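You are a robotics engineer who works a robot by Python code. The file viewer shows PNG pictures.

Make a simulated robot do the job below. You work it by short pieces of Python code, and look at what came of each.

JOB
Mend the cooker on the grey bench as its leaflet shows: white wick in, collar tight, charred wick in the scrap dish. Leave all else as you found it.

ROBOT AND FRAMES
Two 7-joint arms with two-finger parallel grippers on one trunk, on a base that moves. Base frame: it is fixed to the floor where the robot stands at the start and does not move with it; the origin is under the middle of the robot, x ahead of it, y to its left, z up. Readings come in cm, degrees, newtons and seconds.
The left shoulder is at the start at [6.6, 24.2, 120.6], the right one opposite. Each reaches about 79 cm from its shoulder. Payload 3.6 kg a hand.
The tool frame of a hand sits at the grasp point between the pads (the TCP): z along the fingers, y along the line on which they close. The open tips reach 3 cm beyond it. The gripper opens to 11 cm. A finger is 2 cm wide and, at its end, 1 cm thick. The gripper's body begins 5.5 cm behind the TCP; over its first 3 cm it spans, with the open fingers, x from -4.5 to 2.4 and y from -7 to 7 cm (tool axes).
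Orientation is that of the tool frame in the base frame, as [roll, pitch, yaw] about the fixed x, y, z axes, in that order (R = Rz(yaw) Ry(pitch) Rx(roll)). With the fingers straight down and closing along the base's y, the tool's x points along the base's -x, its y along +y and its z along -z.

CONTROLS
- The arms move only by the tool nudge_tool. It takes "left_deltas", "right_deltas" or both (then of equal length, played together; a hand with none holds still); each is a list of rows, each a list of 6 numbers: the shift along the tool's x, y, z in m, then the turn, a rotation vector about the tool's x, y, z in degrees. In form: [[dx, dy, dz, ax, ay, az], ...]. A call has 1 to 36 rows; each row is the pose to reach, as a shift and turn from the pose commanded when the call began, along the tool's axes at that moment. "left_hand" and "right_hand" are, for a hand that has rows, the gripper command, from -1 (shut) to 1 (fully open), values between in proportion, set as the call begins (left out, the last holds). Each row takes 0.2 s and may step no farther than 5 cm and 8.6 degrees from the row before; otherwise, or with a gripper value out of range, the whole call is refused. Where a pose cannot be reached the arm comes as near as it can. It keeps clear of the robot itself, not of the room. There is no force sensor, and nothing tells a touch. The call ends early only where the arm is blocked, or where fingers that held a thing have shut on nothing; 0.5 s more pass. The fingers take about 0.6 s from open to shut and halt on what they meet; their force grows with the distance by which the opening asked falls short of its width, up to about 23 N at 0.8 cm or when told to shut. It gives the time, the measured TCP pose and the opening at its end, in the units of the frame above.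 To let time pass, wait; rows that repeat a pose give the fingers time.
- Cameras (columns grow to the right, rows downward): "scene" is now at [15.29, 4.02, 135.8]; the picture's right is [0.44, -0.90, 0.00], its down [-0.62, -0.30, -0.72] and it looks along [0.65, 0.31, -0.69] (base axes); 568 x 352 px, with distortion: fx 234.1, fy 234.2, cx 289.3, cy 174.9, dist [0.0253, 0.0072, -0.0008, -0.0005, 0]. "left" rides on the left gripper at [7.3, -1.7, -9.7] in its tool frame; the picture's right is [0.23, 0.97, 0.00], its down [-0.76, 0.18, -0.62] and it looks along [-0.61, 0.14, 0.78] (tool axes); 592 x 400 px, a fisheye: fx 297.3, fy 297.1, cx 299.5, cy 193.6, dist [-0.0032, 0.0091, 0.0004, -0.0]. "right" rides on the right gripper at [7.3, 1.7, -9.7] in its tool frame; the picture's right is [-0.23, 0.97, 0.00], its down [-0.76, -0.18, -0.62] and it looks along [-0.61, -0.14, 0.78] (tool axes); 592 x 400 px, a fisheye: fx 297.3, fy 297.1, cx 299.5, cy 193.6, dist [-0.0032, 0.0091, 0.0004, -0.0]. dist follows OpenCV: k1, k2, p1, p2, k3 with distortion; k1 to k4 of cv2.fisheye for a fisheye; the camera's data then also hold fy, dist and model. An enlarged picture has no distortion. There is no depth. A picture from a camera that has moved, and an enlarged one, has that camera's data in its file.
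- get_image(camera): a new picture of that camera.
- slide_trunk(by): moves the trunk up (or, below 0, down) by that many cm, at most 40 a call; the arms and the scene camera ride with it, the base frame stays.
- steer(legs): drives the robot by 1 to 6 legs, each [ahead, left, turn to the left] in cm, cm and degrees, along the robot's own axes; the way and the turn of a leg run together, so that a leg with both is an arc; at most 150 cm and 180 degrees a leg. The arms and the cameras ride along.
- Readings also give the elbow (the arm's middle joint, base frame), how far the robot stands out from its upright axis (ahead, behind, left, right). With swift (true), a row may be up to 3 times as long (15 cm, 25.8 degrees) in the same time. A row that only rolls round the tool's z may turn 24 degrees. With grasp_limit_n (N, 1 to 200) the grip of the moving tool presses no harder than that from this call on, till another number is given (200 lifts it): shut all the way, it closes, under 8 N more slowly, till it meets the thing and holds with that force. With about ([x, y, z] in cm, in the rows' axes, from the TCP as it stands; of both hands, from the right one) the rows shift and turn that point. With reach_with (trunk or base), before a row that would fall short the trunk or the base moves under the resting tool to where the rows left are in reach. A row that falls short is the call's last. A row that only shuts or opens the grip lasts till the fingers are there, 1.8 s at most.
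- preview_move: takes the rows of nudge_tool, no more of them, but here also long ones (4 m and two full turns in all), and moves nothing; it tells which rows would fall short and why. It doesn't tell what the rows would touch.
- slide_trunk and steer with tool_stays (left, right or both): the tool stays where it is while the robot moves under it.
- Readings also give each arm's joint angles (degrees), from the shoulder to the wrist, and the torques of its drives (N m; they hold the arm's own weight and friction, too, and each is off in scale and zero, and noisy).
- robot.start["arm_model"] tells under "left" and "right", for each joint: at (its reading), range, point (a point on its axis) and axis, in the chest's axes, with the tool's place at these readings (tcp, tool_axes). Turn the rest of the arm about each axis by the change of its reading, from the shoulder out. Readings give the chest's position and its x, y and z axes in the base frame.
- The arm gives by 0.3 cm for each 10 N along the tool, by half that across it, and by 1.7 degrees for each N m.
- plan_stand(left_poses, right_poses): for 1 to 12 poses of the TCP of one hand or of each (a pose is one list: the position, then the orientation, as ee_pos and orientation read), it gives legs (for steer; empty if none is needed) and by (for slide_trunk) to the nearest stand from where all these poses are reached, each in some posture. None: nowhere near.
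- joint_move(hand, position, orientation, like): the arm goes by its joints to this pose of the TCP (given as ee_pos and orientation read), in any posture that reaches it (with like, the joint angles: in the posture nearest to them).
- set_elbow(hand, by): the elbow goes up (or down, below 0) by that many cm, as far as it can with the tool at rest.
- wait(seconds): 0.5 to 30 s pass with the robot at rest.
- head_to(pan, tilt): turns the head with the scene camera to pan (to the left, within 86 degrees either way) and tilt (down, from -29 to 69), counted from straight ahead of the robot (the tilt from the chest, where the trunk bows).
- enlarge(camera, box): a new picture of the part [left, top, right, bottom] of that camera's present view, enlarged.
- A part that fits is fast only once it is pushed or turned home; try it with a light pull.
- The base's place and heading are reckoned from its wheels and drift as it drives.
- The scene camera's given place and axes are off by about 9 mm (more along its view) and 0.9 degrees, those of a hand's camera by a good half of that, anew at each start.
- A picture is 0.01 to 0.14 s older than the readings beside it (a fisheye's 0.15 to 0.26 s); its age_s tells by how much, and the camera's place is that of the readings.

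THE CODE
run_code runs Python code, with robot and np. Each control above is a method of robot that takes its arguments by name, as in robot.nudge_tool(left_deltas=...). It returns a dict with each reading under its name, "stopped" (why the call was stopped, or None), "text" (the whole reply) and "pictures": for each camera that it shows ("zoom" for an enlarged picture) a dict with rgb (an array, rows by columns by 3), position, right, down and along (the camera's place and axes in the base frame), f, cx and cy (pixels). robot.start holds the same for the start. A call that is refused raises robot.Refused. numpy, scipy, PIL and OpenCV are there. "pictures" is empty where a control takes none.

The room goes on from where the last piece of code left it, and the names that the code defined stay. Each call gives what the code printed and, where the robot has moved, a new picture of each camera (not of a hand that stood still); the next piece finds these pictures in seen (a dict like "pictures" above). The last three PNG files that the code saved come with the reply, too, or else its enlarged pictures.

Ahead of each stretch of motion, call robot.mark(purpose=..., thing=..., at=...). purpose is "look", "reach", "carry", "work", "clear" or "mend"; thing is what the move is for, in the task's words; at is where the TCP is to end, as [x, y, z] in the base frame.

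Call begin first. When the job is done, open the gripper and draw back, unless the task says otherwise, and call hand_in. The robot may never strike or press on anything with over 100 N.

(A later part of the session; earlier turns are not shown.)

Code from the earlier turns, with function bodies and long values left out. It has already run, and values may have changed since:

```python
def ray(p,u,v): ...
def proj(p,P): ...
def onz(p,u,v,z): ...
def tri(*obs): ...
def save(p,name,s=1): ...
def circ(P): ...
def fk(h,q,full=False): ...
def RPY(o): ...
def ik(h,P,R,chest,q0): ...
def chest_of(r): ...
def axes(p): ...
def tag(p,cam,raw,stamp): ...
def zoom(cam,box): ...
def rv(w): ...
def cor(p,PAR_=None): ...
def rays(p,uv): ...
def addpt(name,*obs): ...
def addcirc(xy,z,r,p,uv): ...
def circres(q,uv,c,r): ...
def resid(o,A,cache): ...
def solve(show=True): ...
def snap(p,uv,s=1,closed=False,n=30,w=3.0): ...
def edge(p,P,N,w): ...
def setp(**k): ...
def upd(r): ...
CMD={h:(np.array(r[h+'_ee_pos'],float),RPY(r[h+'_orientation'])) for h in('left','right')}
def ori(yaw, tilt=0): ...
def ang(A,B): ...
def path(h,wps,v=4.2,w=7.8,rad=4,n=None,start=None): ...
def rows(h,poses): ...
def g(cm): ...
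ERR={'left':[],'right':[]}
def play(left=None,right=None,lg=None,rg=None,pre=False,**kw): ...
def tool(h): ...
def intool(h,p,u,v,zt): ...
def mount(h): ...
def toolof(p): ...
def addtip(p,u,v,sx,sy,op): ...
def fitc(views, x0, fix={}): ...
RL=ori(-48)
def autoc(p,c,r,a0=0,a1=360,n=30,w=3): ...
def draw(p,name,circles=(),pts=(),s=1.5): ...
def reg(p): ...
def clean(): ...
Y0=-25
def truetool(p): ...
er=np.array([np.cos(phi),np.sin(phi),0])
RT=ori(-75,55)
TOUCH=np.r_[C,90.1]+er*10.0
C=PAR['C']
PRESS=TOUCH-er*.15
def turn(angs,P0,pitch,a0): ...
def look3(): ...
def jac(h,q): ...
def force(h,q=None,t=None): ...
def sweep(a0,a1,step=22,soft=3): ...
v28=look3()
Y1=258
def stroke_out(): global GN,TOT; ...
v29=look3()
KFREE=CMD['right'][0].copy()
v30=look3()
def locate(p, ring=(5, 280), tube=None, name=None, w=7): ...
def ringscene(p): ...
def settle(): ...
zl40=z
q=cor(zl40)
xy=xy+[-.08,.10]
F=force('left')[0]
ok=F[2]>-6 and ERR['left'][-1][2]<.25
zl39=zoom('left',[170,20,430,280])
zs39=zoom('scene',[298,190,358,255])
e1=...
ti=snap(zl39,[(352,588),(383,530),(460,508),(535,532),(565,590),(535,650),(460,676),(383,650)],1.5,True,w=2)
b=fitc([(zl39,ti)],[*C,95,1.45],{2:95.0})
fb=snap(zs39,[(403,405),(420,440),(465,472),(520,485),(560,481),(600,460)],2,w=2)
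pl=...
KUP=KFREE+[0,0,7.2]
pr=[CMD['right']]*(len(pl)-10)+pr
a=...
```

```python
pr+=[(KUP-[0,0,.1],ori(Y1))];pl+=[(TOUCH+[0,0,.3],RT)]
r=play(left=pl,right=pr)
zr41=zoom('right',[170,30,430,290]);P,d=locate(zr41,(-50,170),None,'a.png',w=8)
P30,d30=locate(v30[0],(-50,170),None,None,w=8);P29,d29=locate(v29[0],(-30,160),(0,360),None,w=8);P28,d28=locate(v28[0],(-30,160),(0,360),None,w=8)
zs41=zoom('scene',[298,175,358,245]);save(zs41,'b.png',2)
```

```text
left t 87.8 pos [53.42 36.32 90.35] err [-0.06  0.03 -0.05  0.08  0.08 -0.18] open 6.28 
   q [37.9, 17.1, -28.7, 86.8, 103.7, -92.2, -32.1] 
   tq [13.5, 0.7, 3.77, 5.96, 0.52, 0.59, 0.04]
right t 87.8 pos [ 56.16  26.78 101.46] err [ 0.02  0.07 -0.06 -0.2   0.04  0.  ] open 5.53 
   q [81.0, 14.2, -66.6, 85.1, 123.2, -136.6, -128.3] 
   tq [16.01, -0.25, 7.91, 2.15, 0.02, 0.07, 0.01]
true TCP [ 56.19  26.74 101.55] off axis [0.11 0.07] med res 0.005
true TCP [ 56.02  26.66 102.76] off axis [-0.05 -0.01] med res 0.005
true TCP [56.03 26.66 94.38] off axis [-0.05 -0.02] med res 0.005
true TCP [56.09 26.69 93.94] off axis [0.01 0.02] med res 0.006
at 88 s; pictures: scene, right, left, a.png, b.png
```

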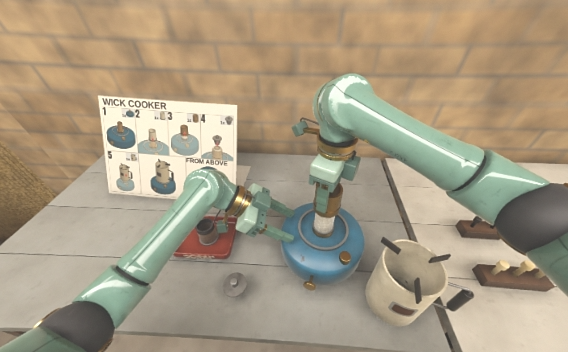

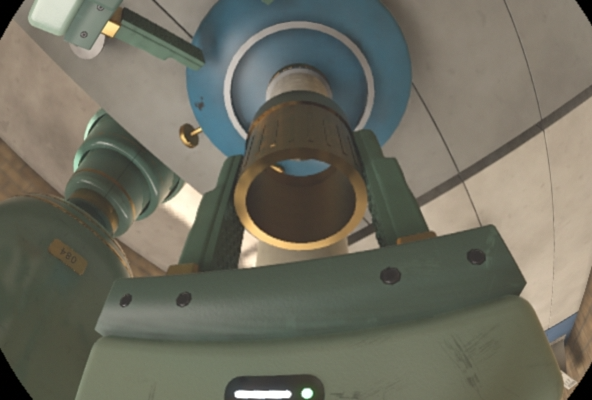

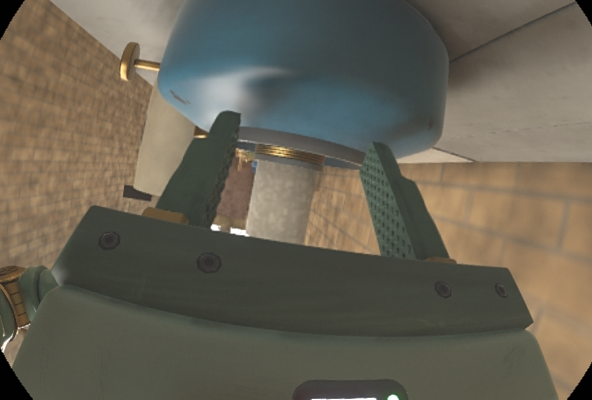

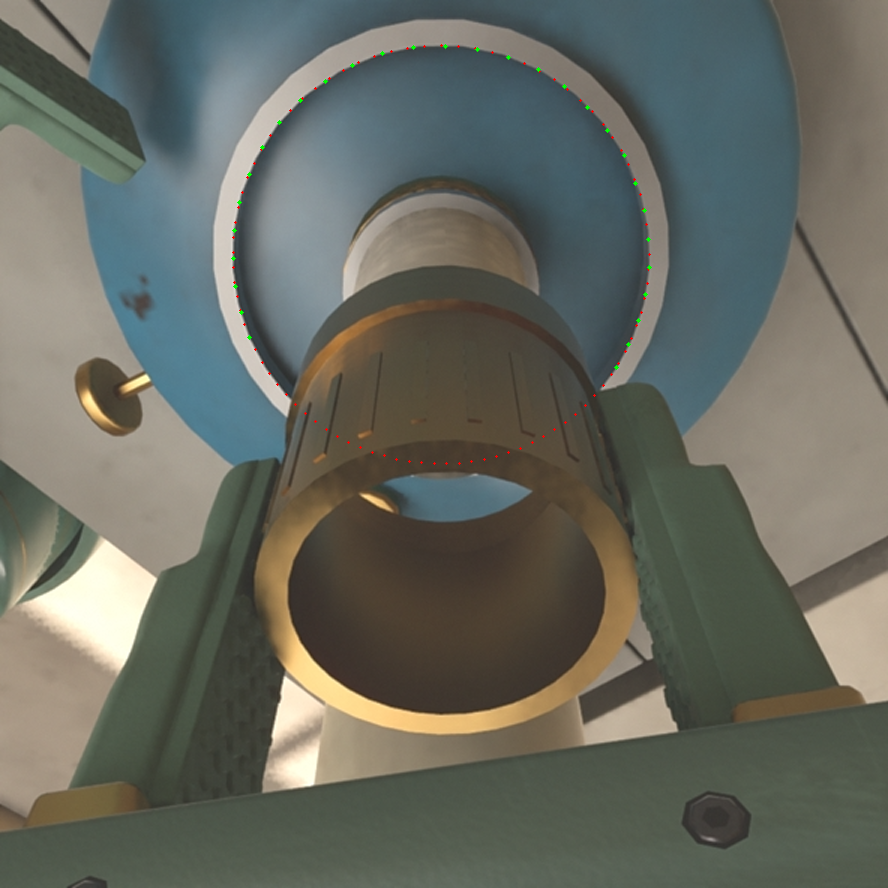

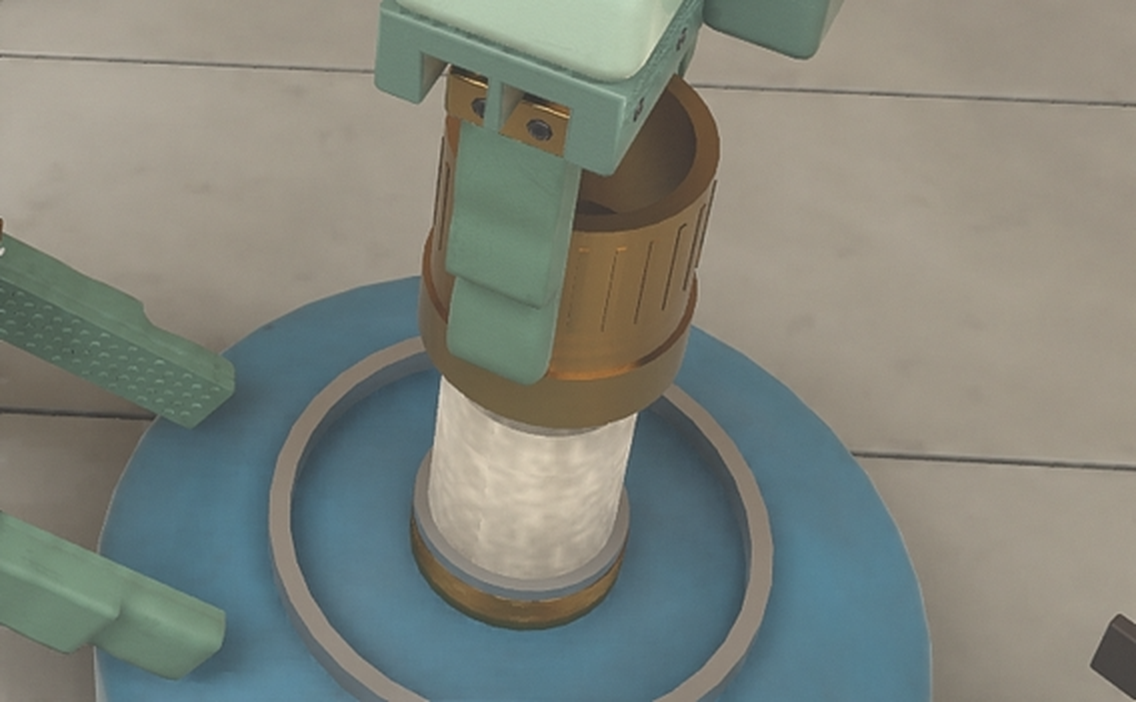

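```python
kxy=CMD['right'][0][:2]+[-.12,-.10]
PRESS[2]=89.42
pl=[(TOUCH+[0,0,.3],RT),(TOUCH+[0,0,.2],RT),(TOUCH+[0,0,0],RT),(PRESS+[0,0,.35]+er*.1,RT),(PRESS+[0,0,.15],RT),(PRESS.copy(),RT)]
r=play(left=pl,right=[(np.r_[kxy,z],ori(Y1)) for z in (101.0,100.3,99.6,99.1,98.7,98.45,98.4)],lg=3.2);F=force('right')[0];print(F,force('left')[0])
zr42=zoom('right',[170,30,430,290]);P,d=locate(zr42,(-50,170),None,'a.png',w=8)
zs42=zoom('scene',[298,175,358,245]);save(zs42,'b.png',2)
```

```text
left t 89.4 pos [53.52 36.32 89.85] err [ 0.    0.18  0.43 -0.22 -0.35 -0.09] open 3.16 
   q [37.5, 16.6, -28.5, 85.8, 103.2, -91.4, -33.8] 
   tq [8.48, 0.32, 0.98, 3.16, -0.28, -0.43, 0.05]
right t 89.4 pos [55.97 26.57 98.56] err [-0.05 -0.04  0.16 -0.06 -0.29 -0.1 ] open 5.53 
   q [76.6, 14.2, -65.7, 85.5, 117.4, -134.6, -130.8] 
   tq [13.59, -0.85, 6.11, 1.55, 0.19, 0.12, 0.0]
[ 3.5  2.7 -6.9] [ -0.1  -2.7 -10.2]
true TCP [55.93 26.62 98.73] off axis [-0.15 -0.05] med res 0.006
at 89 s; pictures: scene, right, left, a.png, b.png
```

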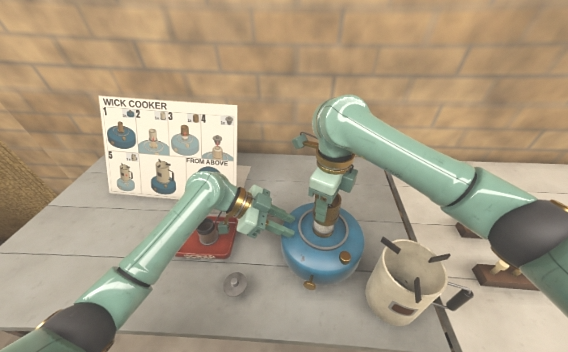

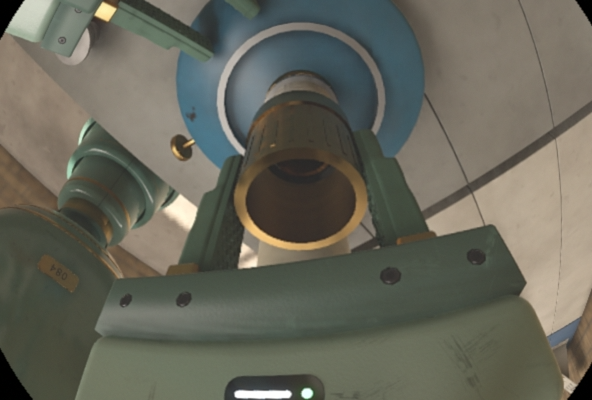

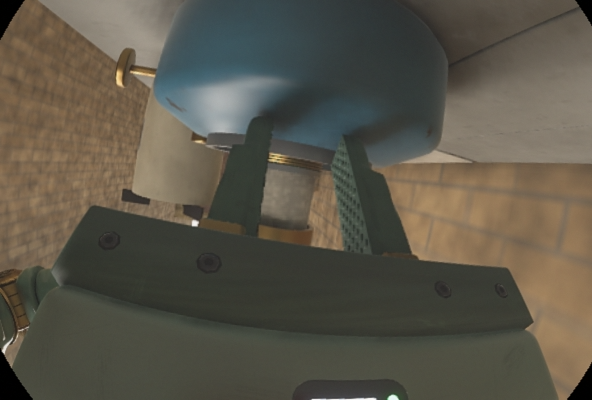

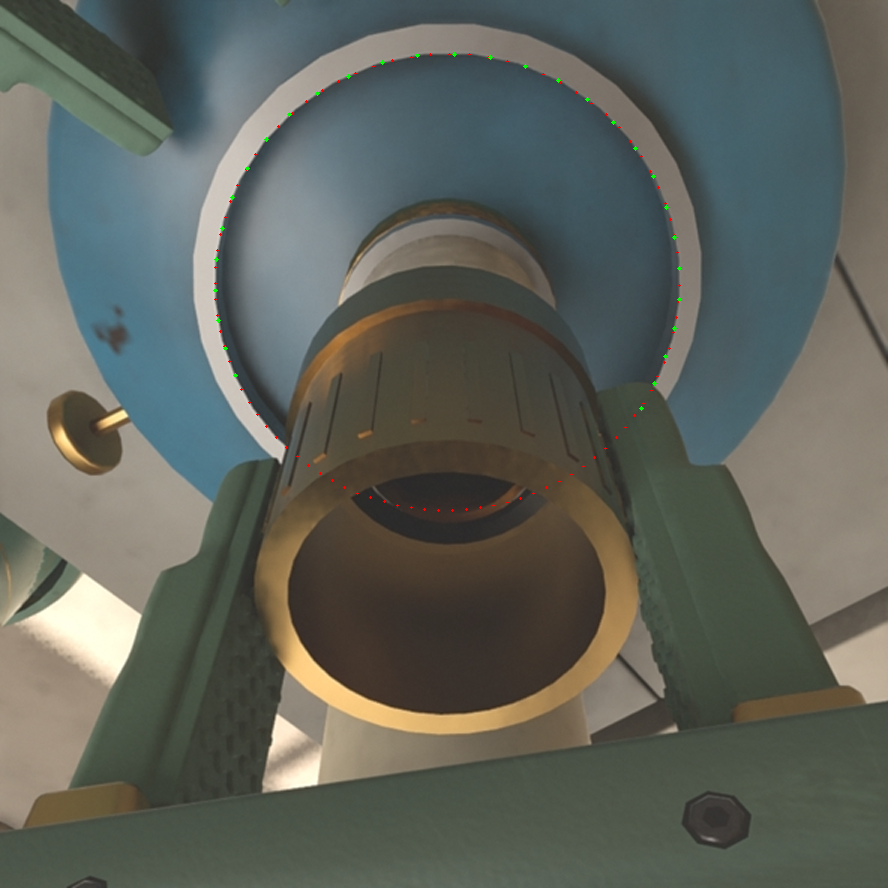

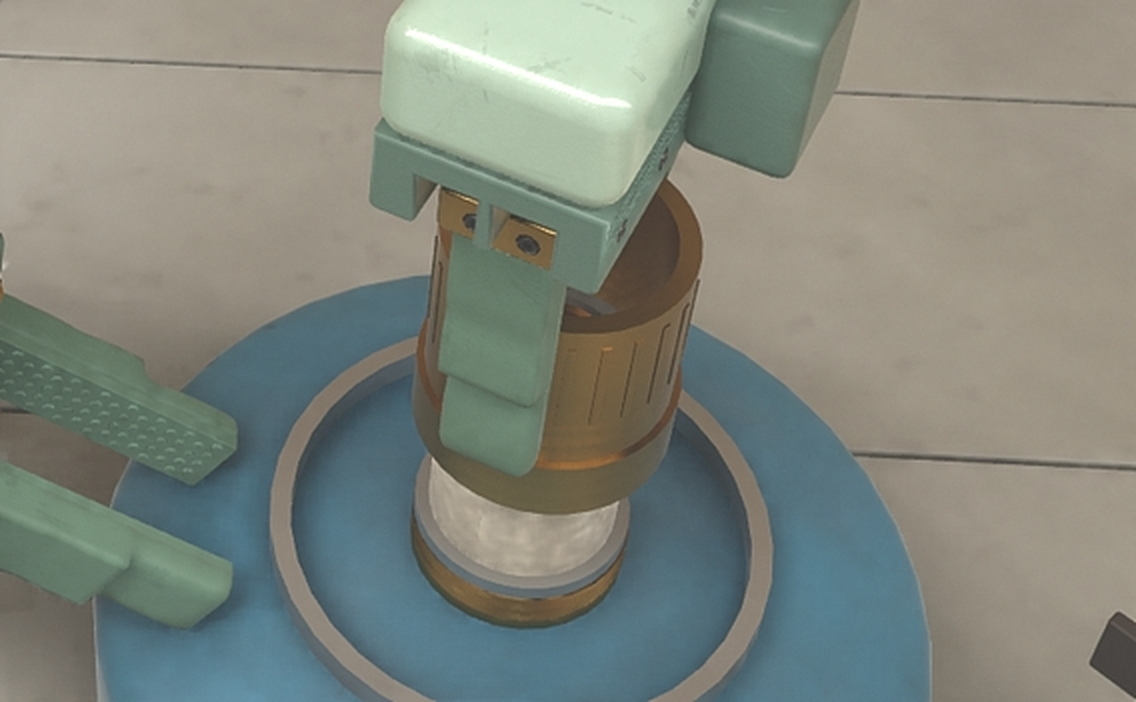

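```python
kxy=kxy+[.14,.02]
r=play(right=[(np.r_[kxy,z],ori(Y1)) for z in (98.8,98.7,98.45,98.2)]);F=force('right')[0];print(F)
ok=F[2]>-5 and ERR['right'][-1][2]<.15
if ok:
    r=play(right=[(np.r_[kxy,z],ori(Y1)) for z in (97.7,96.9,96.1,95.5,95.1,94.8,94.6)]);print(force('right'))
zr43=zoom('right',[170,30,430,290]);P,d=locate(zr43,(-30,160),None,'a.png',w=8)
b=zoom('left',[200,70,400,250]);save(b,'b.png',1.5)
```

```text
right t 90.3 pos [56.18 26.68 98.61] err [ 0.02  0.05  0.41  0.17 -0.14 -0.1 ] open 5.53 
   q [76.5, 14.2, -65.4, 85.2, 117.1, -134.4, -131.4] 
   tq [11.31, -1.02, 4.83, 1.09, -0.03, 0.2, 0.0]
[  3.7   4.  -12.1]
true TCP [56.05 26.58 98.72] off axis [-0.03 -0.09] med res 0.006
at 90 s; pictures: scene, a.png, b.png
```

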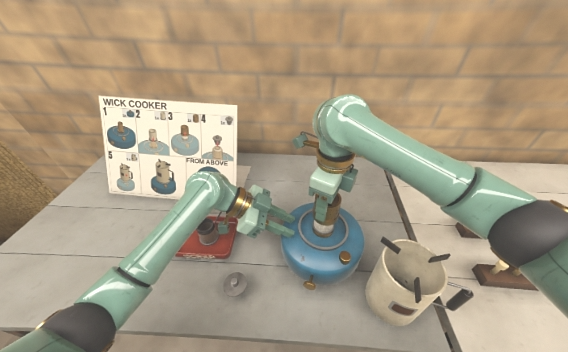

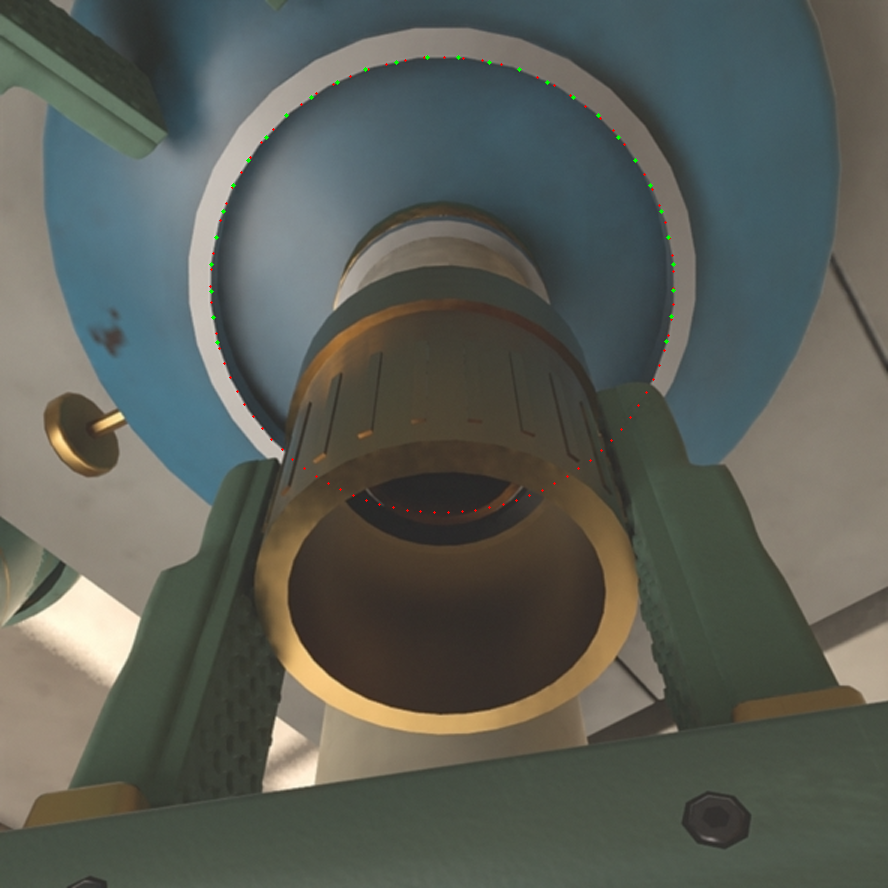

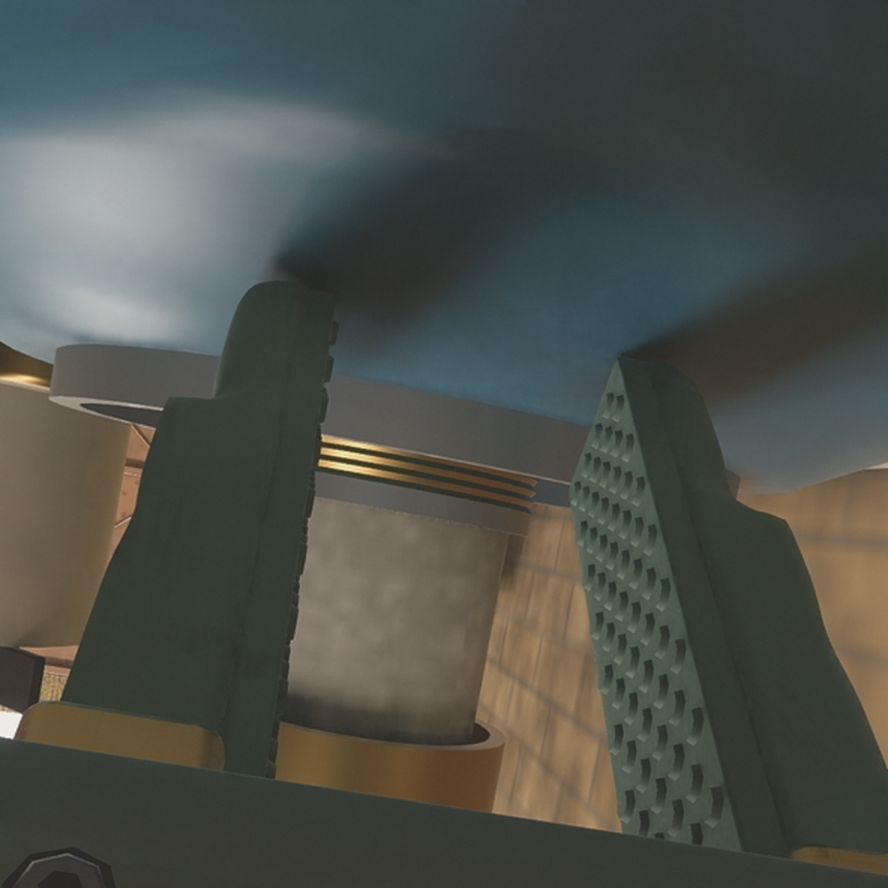

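```python
zr44=zoom('right',[255,125,345,215])
def gam(p,gm=.5):
    q=dict(p);q['rgb']=(255*(p['rgb']/255.)**gm*1.35-60).clip(0,255).astype(np.uint8);return q
save(gam(zr44),'a.png',1.5)
kb=snap(zr43,[(289,592),(335,507),(447,472),(560,507),(605,592),(560,680),(447,714),(335,680)],1.5,True)
ko=snap(zr43,[(255,590),(275,660),(345,715),(447,734),(550,715),(620,660),(638,590)],1.5)
a=fitc([(zr43,ko)],[*C,99.4,2.81],{3:2.81});b=fitc([(zr43,kb)],[*C,99.4,2.3],{2:a[0][2]});print(a,b,'collar top centre',(a[0][:3]+d).round(2),C)
zs44=zoom('scene',[298,175,358,245]);save(zs44,'b.png',2)
zl44=zoom('left',[255,140,345,240]);save(gam(zl44,.6),'c.png',1.5)
```

```text
(array([56.14, 26.69, 99.26,  2.81]), 0.013) (array([56.12, 26.68, 99.26,  2.31]), 0.01) collar top centre [56.07 26.55 99.41] [56.07536971 26.67164642]
at 90 s; pictures: a.png, b.png, c.png
```

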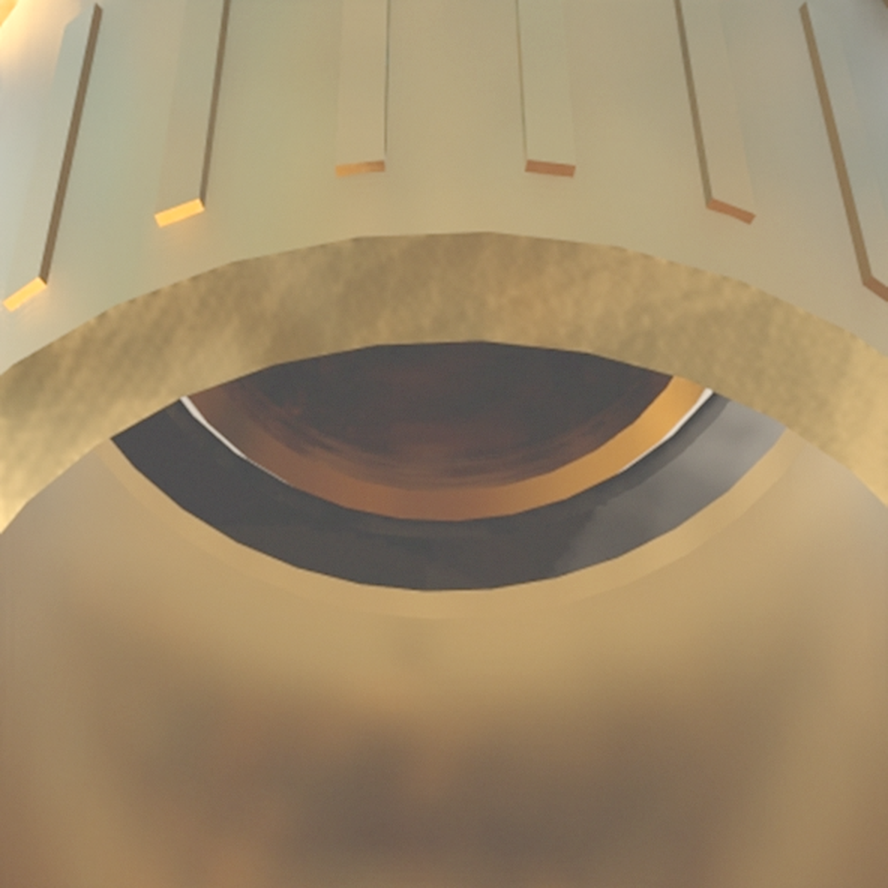

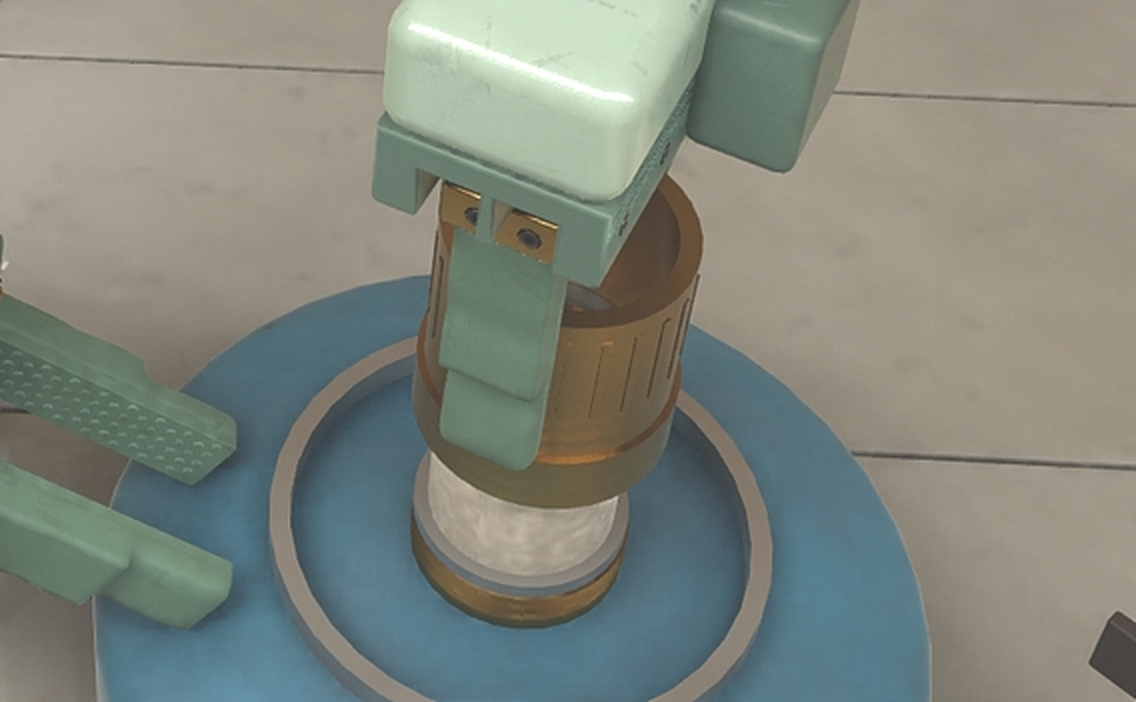

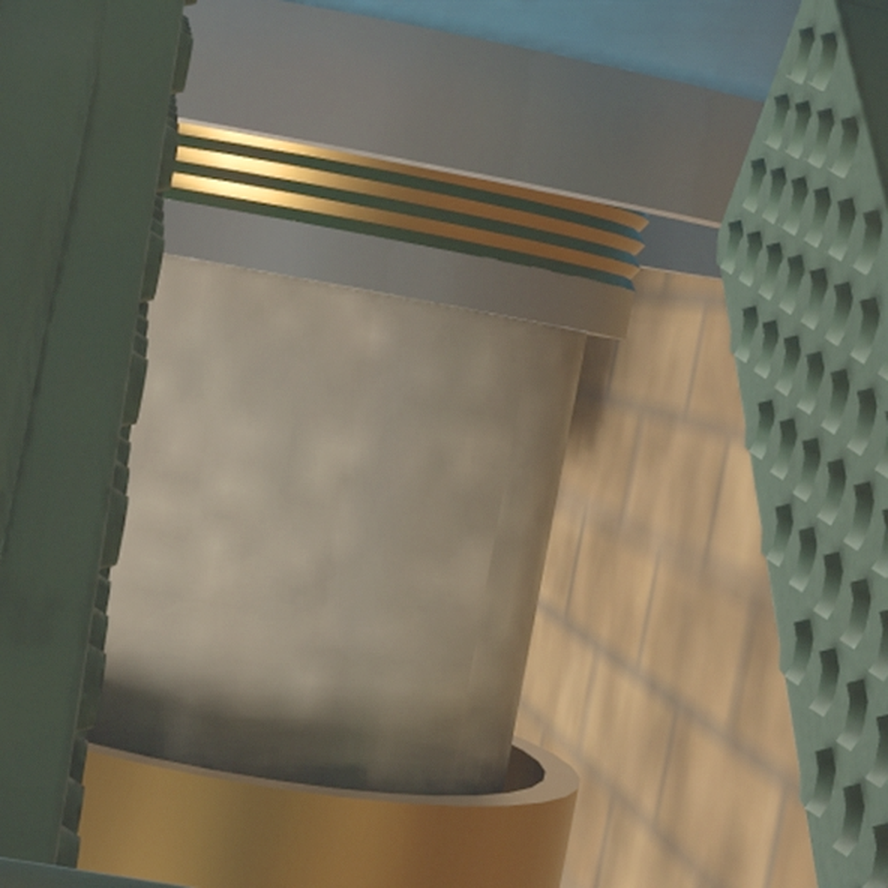

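```python
G=gam(zr44)
ew=snap(G,[(115,442),(170,497),(240,545),(330,577),(440,591),(550,577),(650,542),(720,495),(780,435)],1.5,w=3)
ek=snap(G,[(103,452),(160,515),(235,567),(330,603),(445,618),(555,603),(655,566),(730,515),(792,445)],1.5,w=3)
zz=94.9-d[2]
a=fitc([(G,ew)],[*C,zz,2.245],{2:zz,3:2.24});b=fitc([(G,ek)],[*C,zz,2.31],{2:zz,3:2.31});print(a,b,b[0]-a[0])
H_=dict(G);H_['rgb']=((zr44['rgb'].astype(float)-50)*3).clip(0,255).astype(np.uint8)
draw(H_,'a.png',[],[ew,ek])
```

```text
(array([56.13, 26.73, 94.75,  2.24]), 0.005) (array([56.08, 26.6 , 94.75,  2.31]), 0.006) [-0.05 -0.13  0.    0.07]
at 90 s; pictures: a.png
```

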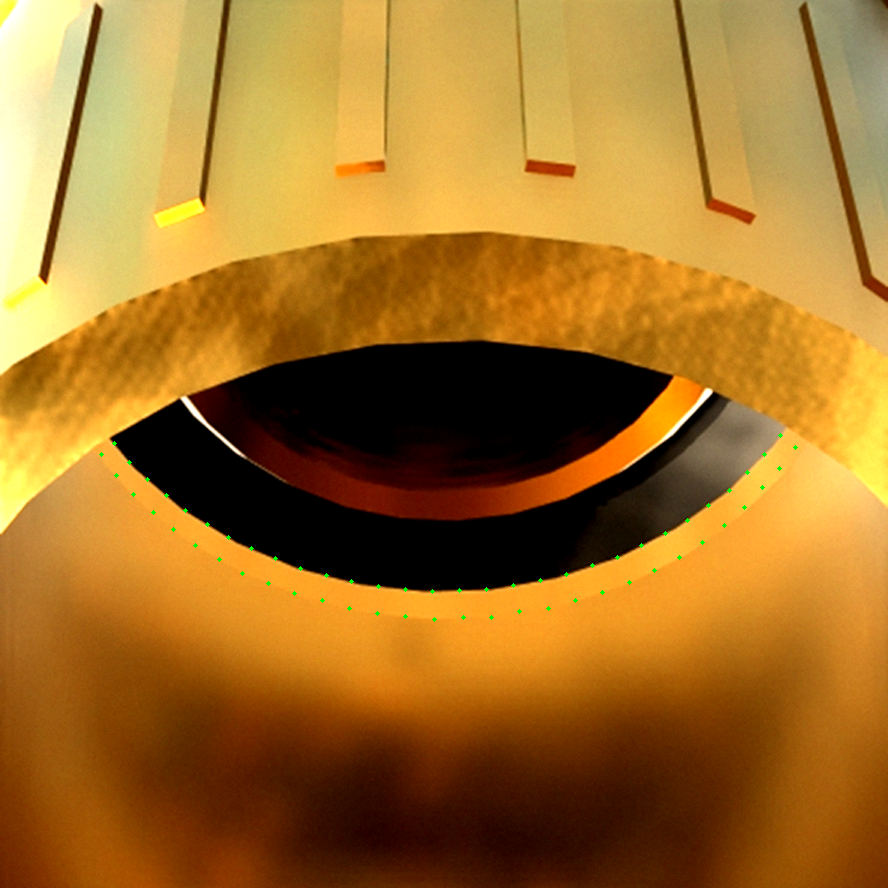

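```python
k0=kxy.copy();kxy=kxy+[.02,.12]
r=play(right=[(np.r_[(k0+kxy)/2,98.72],ori(Y1)),(np.r_[kxy,98.65],ori(Y1)),(np.r_[kxy,98.5],ori(Y1-1.5)),(np.r_[kxy,98.3],ori(Y1-3))]);F=force('right')[0];print(F)
ok=F[2]>-4.5 and ERR['right'][-1][2]<.15
if ok:
    r=play(right=[(np.r_[kxy,z],ori(Y1-3)) for z in (97.7,96.9,96.1,95.5,95.1,94.8,94.6)]);print(force('right'))
zr43=zoom('right',[170,30,430,290]);P,d=locate(zr43,(-30,160),None,'a.png',w=8)
b=zoom('left',[200,70,400,250]);save(b,'b.png',1.5)
if not ok: zr44=zoom('right',[255,125,345,215]);save(gam(zr44),'c.png',1.5)
```

```text
right t 91.5 pos [56.14 26.71 98.56] err [-0.04 -0.04  0.26  0.24 -0.27  0.2 ] open 5.53 
   q [76.9, 14.3, -66.0, 85.3, 117.1, -133.8, -128.8] 
   tq [13.12, -0.8, 5.12, 1.58, 0.16, 0.24, 0.11]
[ 1.7  1.4 -8.3]
true TCP [56.05 26.68 98.71] off axis [-0.02  0.  ] med res 0.005
at 92 s; pictures: scene, a.png, b.png, c.png
```

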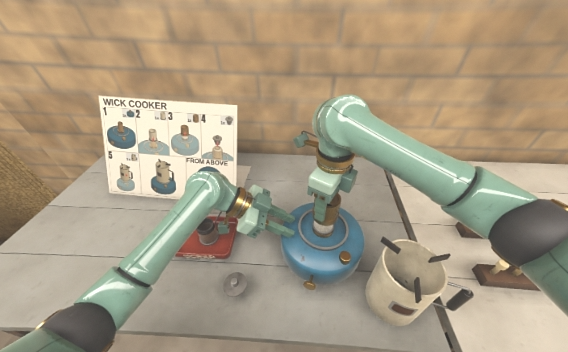

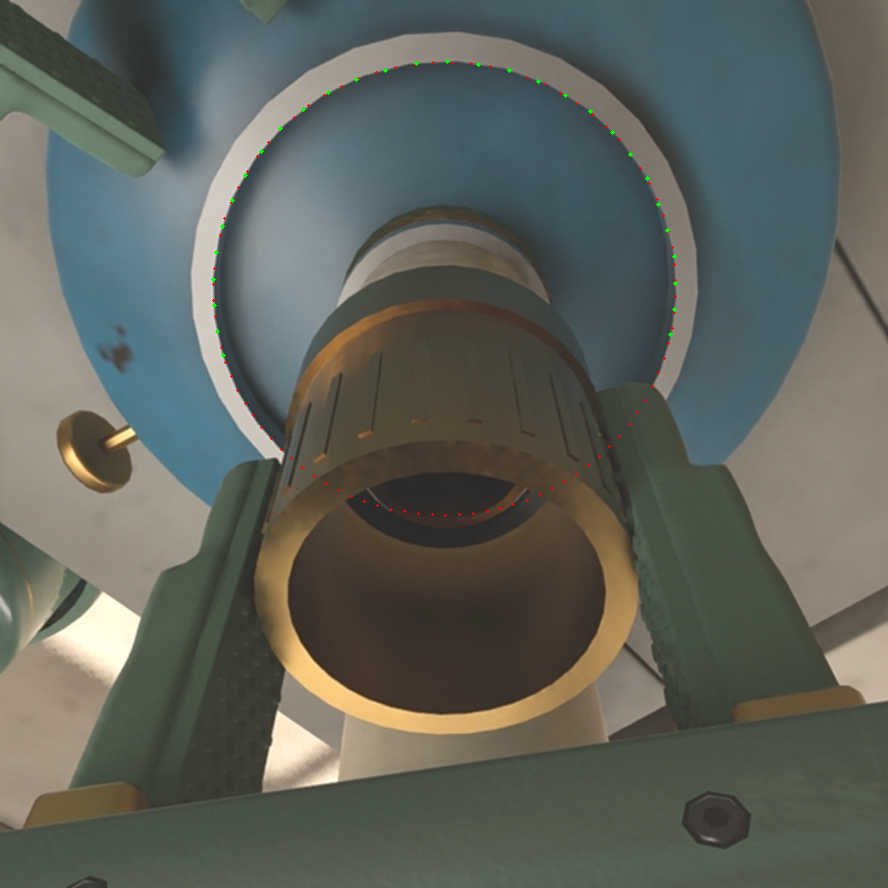

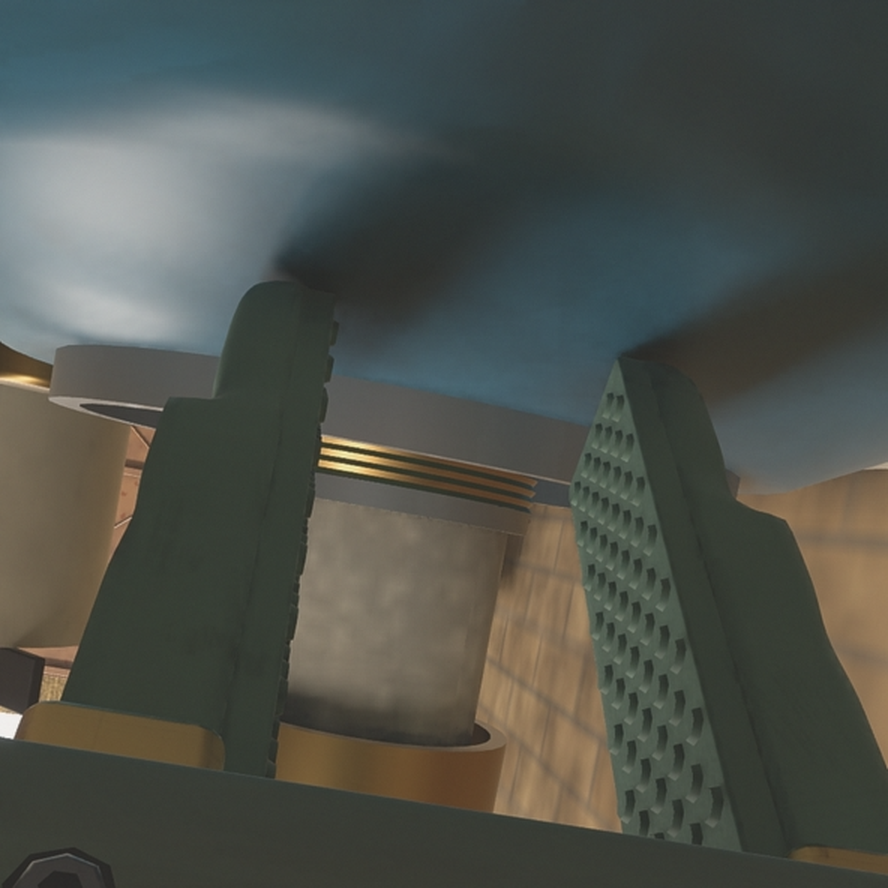

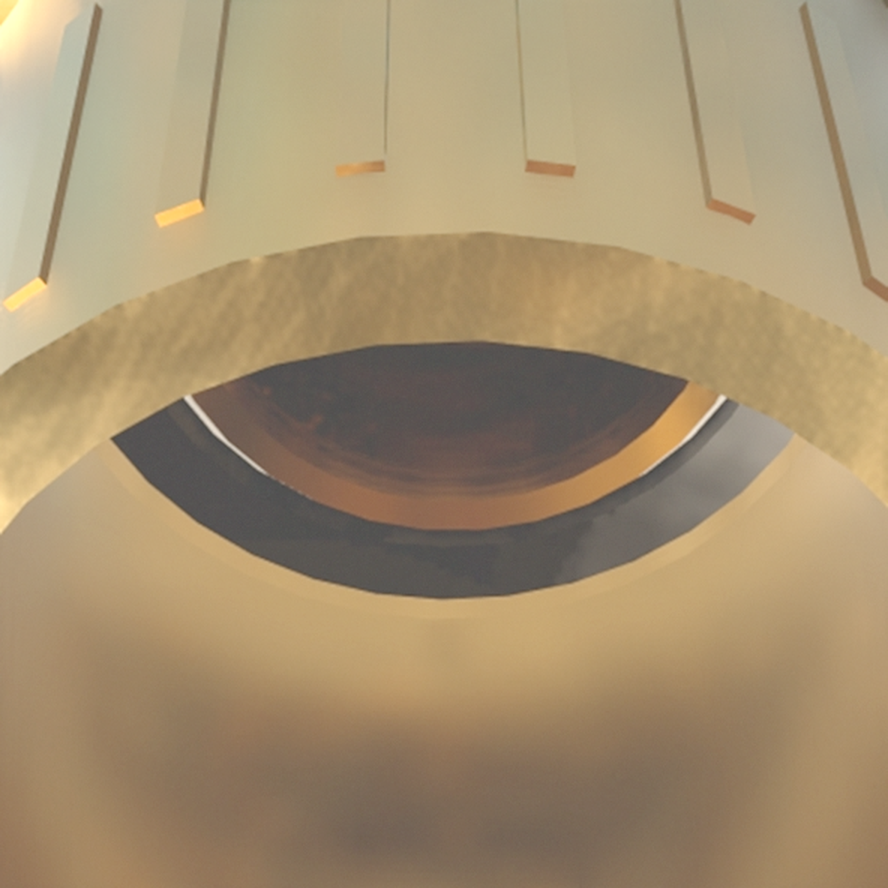

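```python
G=gam(zr44)
ew=snap(G,[(117,442),(170,500),(240,551),(330,584),(440,599),(550,586),(650,552),(720,508),(788,440)],1.5,w=3)
zz=94.9-d[2]
a=fitc([(G,ew)],[*C,zz,2.245],{2:zz,3:2.24});b=fitc([(G,ek)],[*C,zz,2.31],{2:zz,3:2.31});o_=(b[0]-a[0])[:2];print(a,b,o_)
assert np.linalg.norm(o_)<.2
k0=kxy.copy();kxy=kxy-o_*1.15
r=play(right=[(np.r_[(k0+kxy)/2,98.7],ori(Y1-3)),(np.r_[kxy,98.62],ori(Y1-3)),(np.r_[kxy,98.48],ori(Y1-5)),(np.r_[kxy,98.3],ori(Y1-7))]);F=force('right')[0];print(F)
ok=F[2]>-4.5 and ERR['right'][-1][2]<.15
if ok:
    r=play(right=[(np.r_[kxy,z],ori(Y1-7)) for z in (97.7,96.9,96.1,95.5,95.1,94.8,94.6)]);print(force('right'))
zr43=zoom('right',[170,30,430,290]);P,d=locate(zr43,(-30,160),None,'a.png',w=8)
b=zoom('left',[200,70,400,250]);save(b,'b.png',1.5)
if not ok: zr44=zoom('right',[255,125,345,215]);save(gam(zr44),'c.png',1.5)
```

```text
(array([55.97, 26.58, 94.76,  2.24]), 0.005) (array([55.91, 26.52, 94.76,  2.31]), 0.006) [-0.06 -0.06]
right t 92.7 pos [56.3  26.71 98.35] err [ 0.05 -0.11  0.05 -0.   -0.   -0.1 ] open 5.53 
   q [76.2, 13.7, -65.5, 84.4, 116.7, -134.3, -124.8] 
   tq [16.49, -1.24, 7.51, 2.29, 0.02, 0.06, 0.04]
[ 3.5  2.5 -1.1]
right t 94.4 pos [56.24 26.74 94.65] err [-0.01 -0.08  0.05 -0.   -0.   -0.2 ] open 5.53 
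   q [71.1, 13.2, -64.5, 83.3, 109.2, -131.1, -129.1] 
   tq [15.87, -0.47, 7.45, 3.48, 0.1, 0.0, 0.0]
(array([-1.8, -3.8,  2.4]), array([-0.35,  1.1 ,  0.65,  0.14,  0.1 ,  0.  , -0.  ]))
true TCP [56.11 26.81 94.7 ] off axis [0.03 0.14] med res 0.005
at 94 s; pictures: scene, right, a.png, b.png
```

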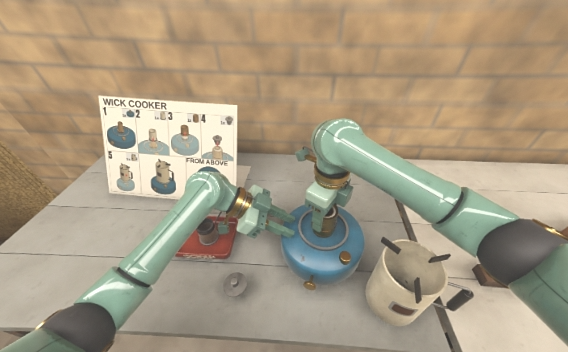

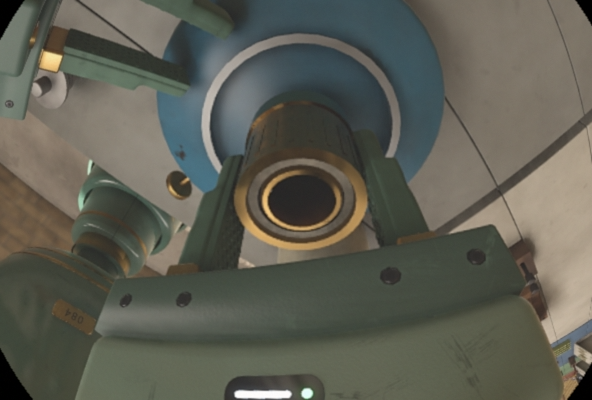

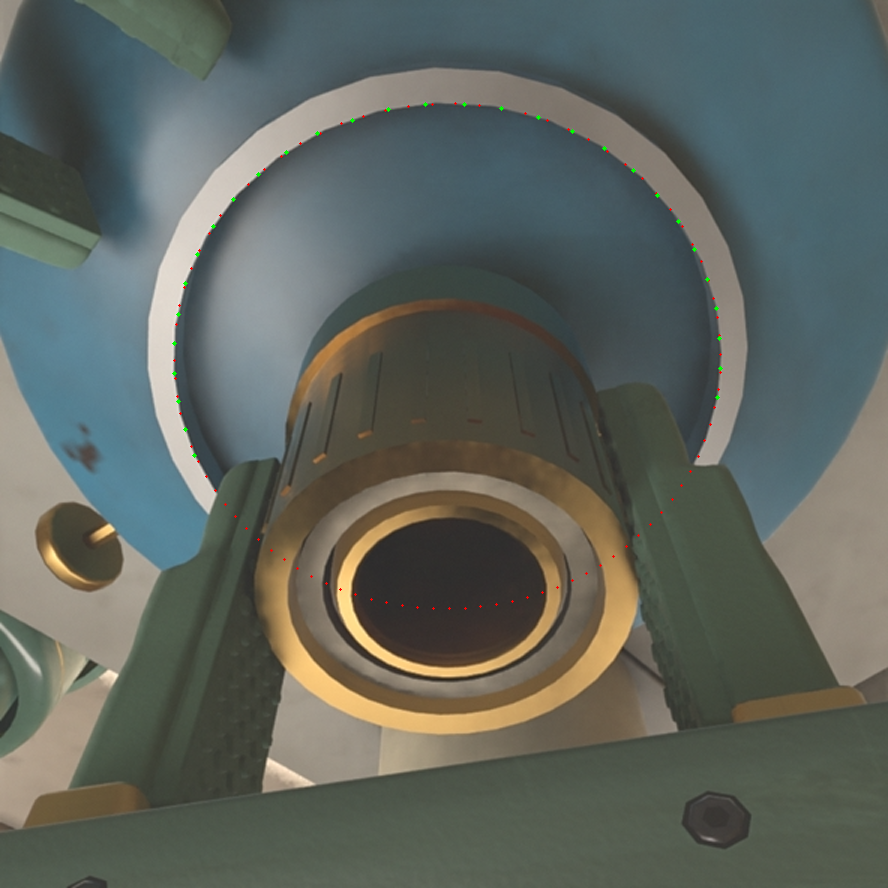

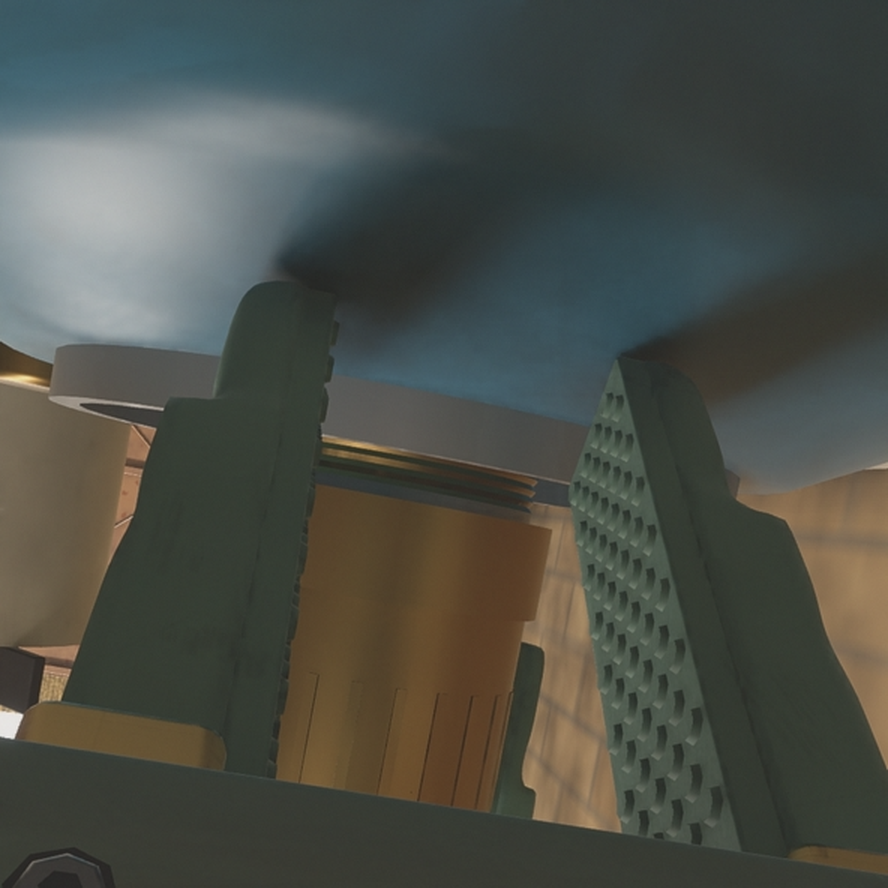

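```python
kxy=kxy+[-.07,-.12]
r=play(right=[(np.r_[kxy,z],ori(Y1-7)) for z in (94.55,94.35,94.1,93.9,93.75,93.72)]);print(force('right'))
zr45=zoom('right',[170,30,430,290]);P,d=locate(zr45,(-30,160),(0,360),'a.png',w=8)
b=zoom('left',[200,70,400,250]);save(b,'b.png',1.5)
```

```text
right t 95.7 pos [56.19 26.7  93.95] err [ 0.01  0.    0.23 -0.13 -0.06 -0.2 ] open 5.53 
   q [70.2, 13.0, -64.4, 83.0, 107.9, -130.5, -130.0] 
   tq [13.37, -0.86, 5.3, 2.22, -0.05, 0.21, -0.04]
(array([ 1.7,  0.7, -7. ]), array([-2.8 ,  0.78, -1.44, -1.22, -0.05,  0.21, -0.04]))
true TCP [56.1  26.72 93.98] off axis [0.02 0.04] med res 0.004
at 96 s; pictures: scene, right, a.png, b.png
```

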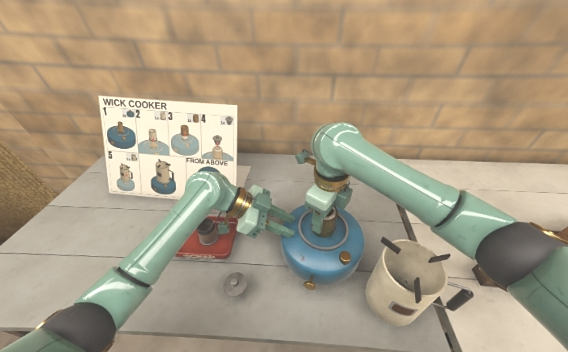

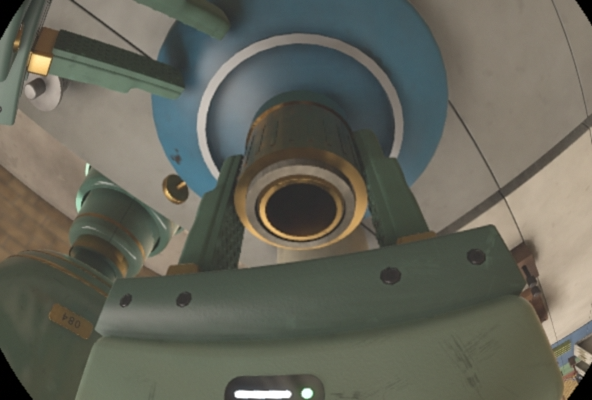

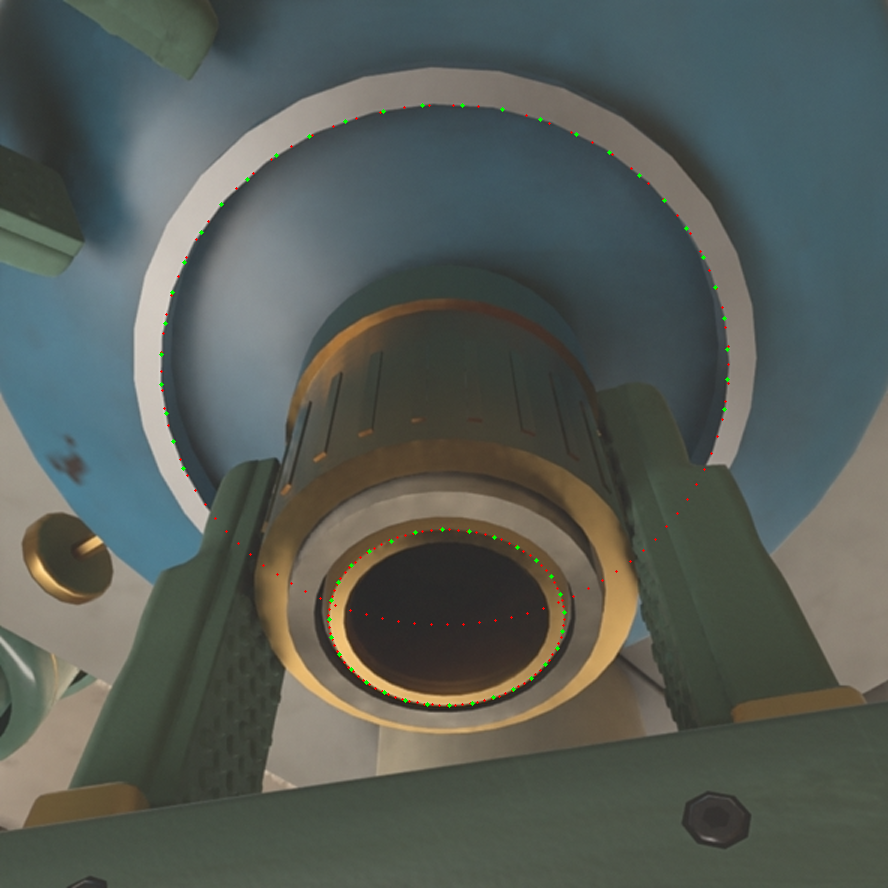

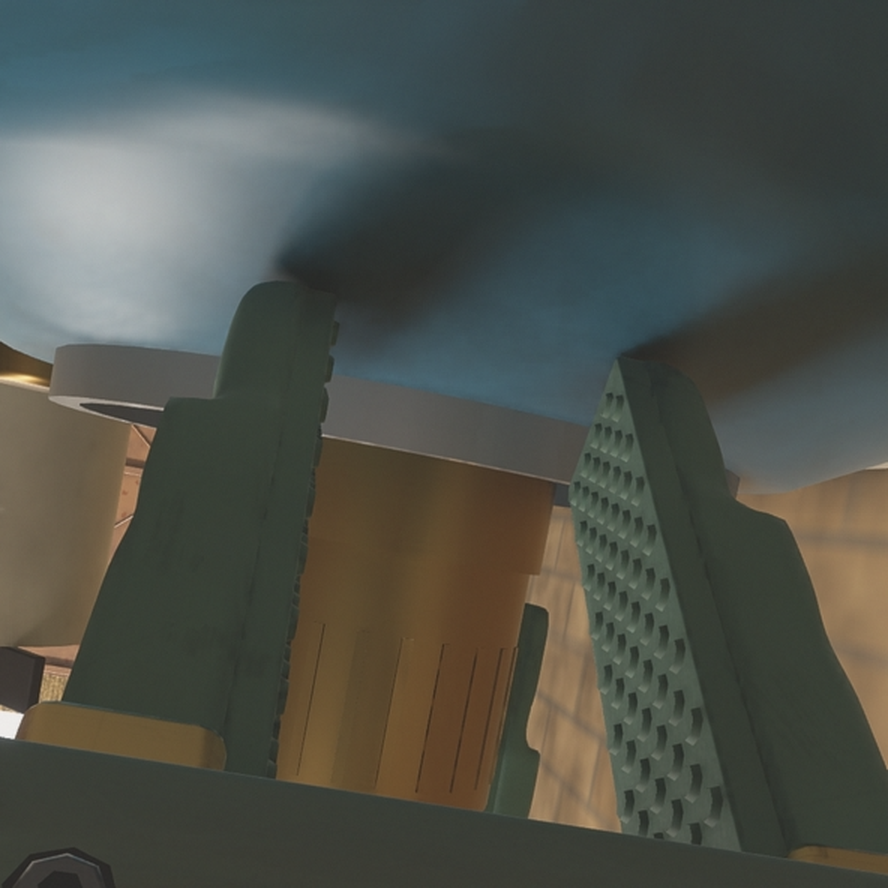

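```python
robot.mark(purpose='work',thing='collar',at=[56.1,26.7,93.5])
kxy=kxy+[-.02,-.02]
P0=np.r_[kxy,93.75]
r=play(right=turn(sweep(Y1-7,Y0,20,4),P0,.2,Y1-7));print(force('right'));IN=Y1-7-Y0
zr46=zoom('right',[170,30,430,290]);P,d=locate(zr46,(50,230),(0,360),'a.png',w=8)
b=zoom('left',[200,70,400,250]);save(b,'b.png',1.5)
```

```text
right t 99.5 pos [56.14 26.6  93.74] err [-0.02 -0.08  0.14 -0.04 -0.09  0.1 ] open 5.53 
   q [93.3, 16.6, -98.5, 83.4, 116.0, -95.7, 134.4] 
   tq [14.4, -0.63, 6.21, 0.54, 0.21, 0.31, 0.04]
(array([-1.2, -0.1, -4.8]), array([-2.24, -0.4 , -1.64,  0.33,  0.21,  0.31,  0.04]))
true TCP [56.03 26.69 93.83] off axis [-0.05  0.02] med res 0.004
at 99 s; pictures: scene, right, a.png, b.png
```

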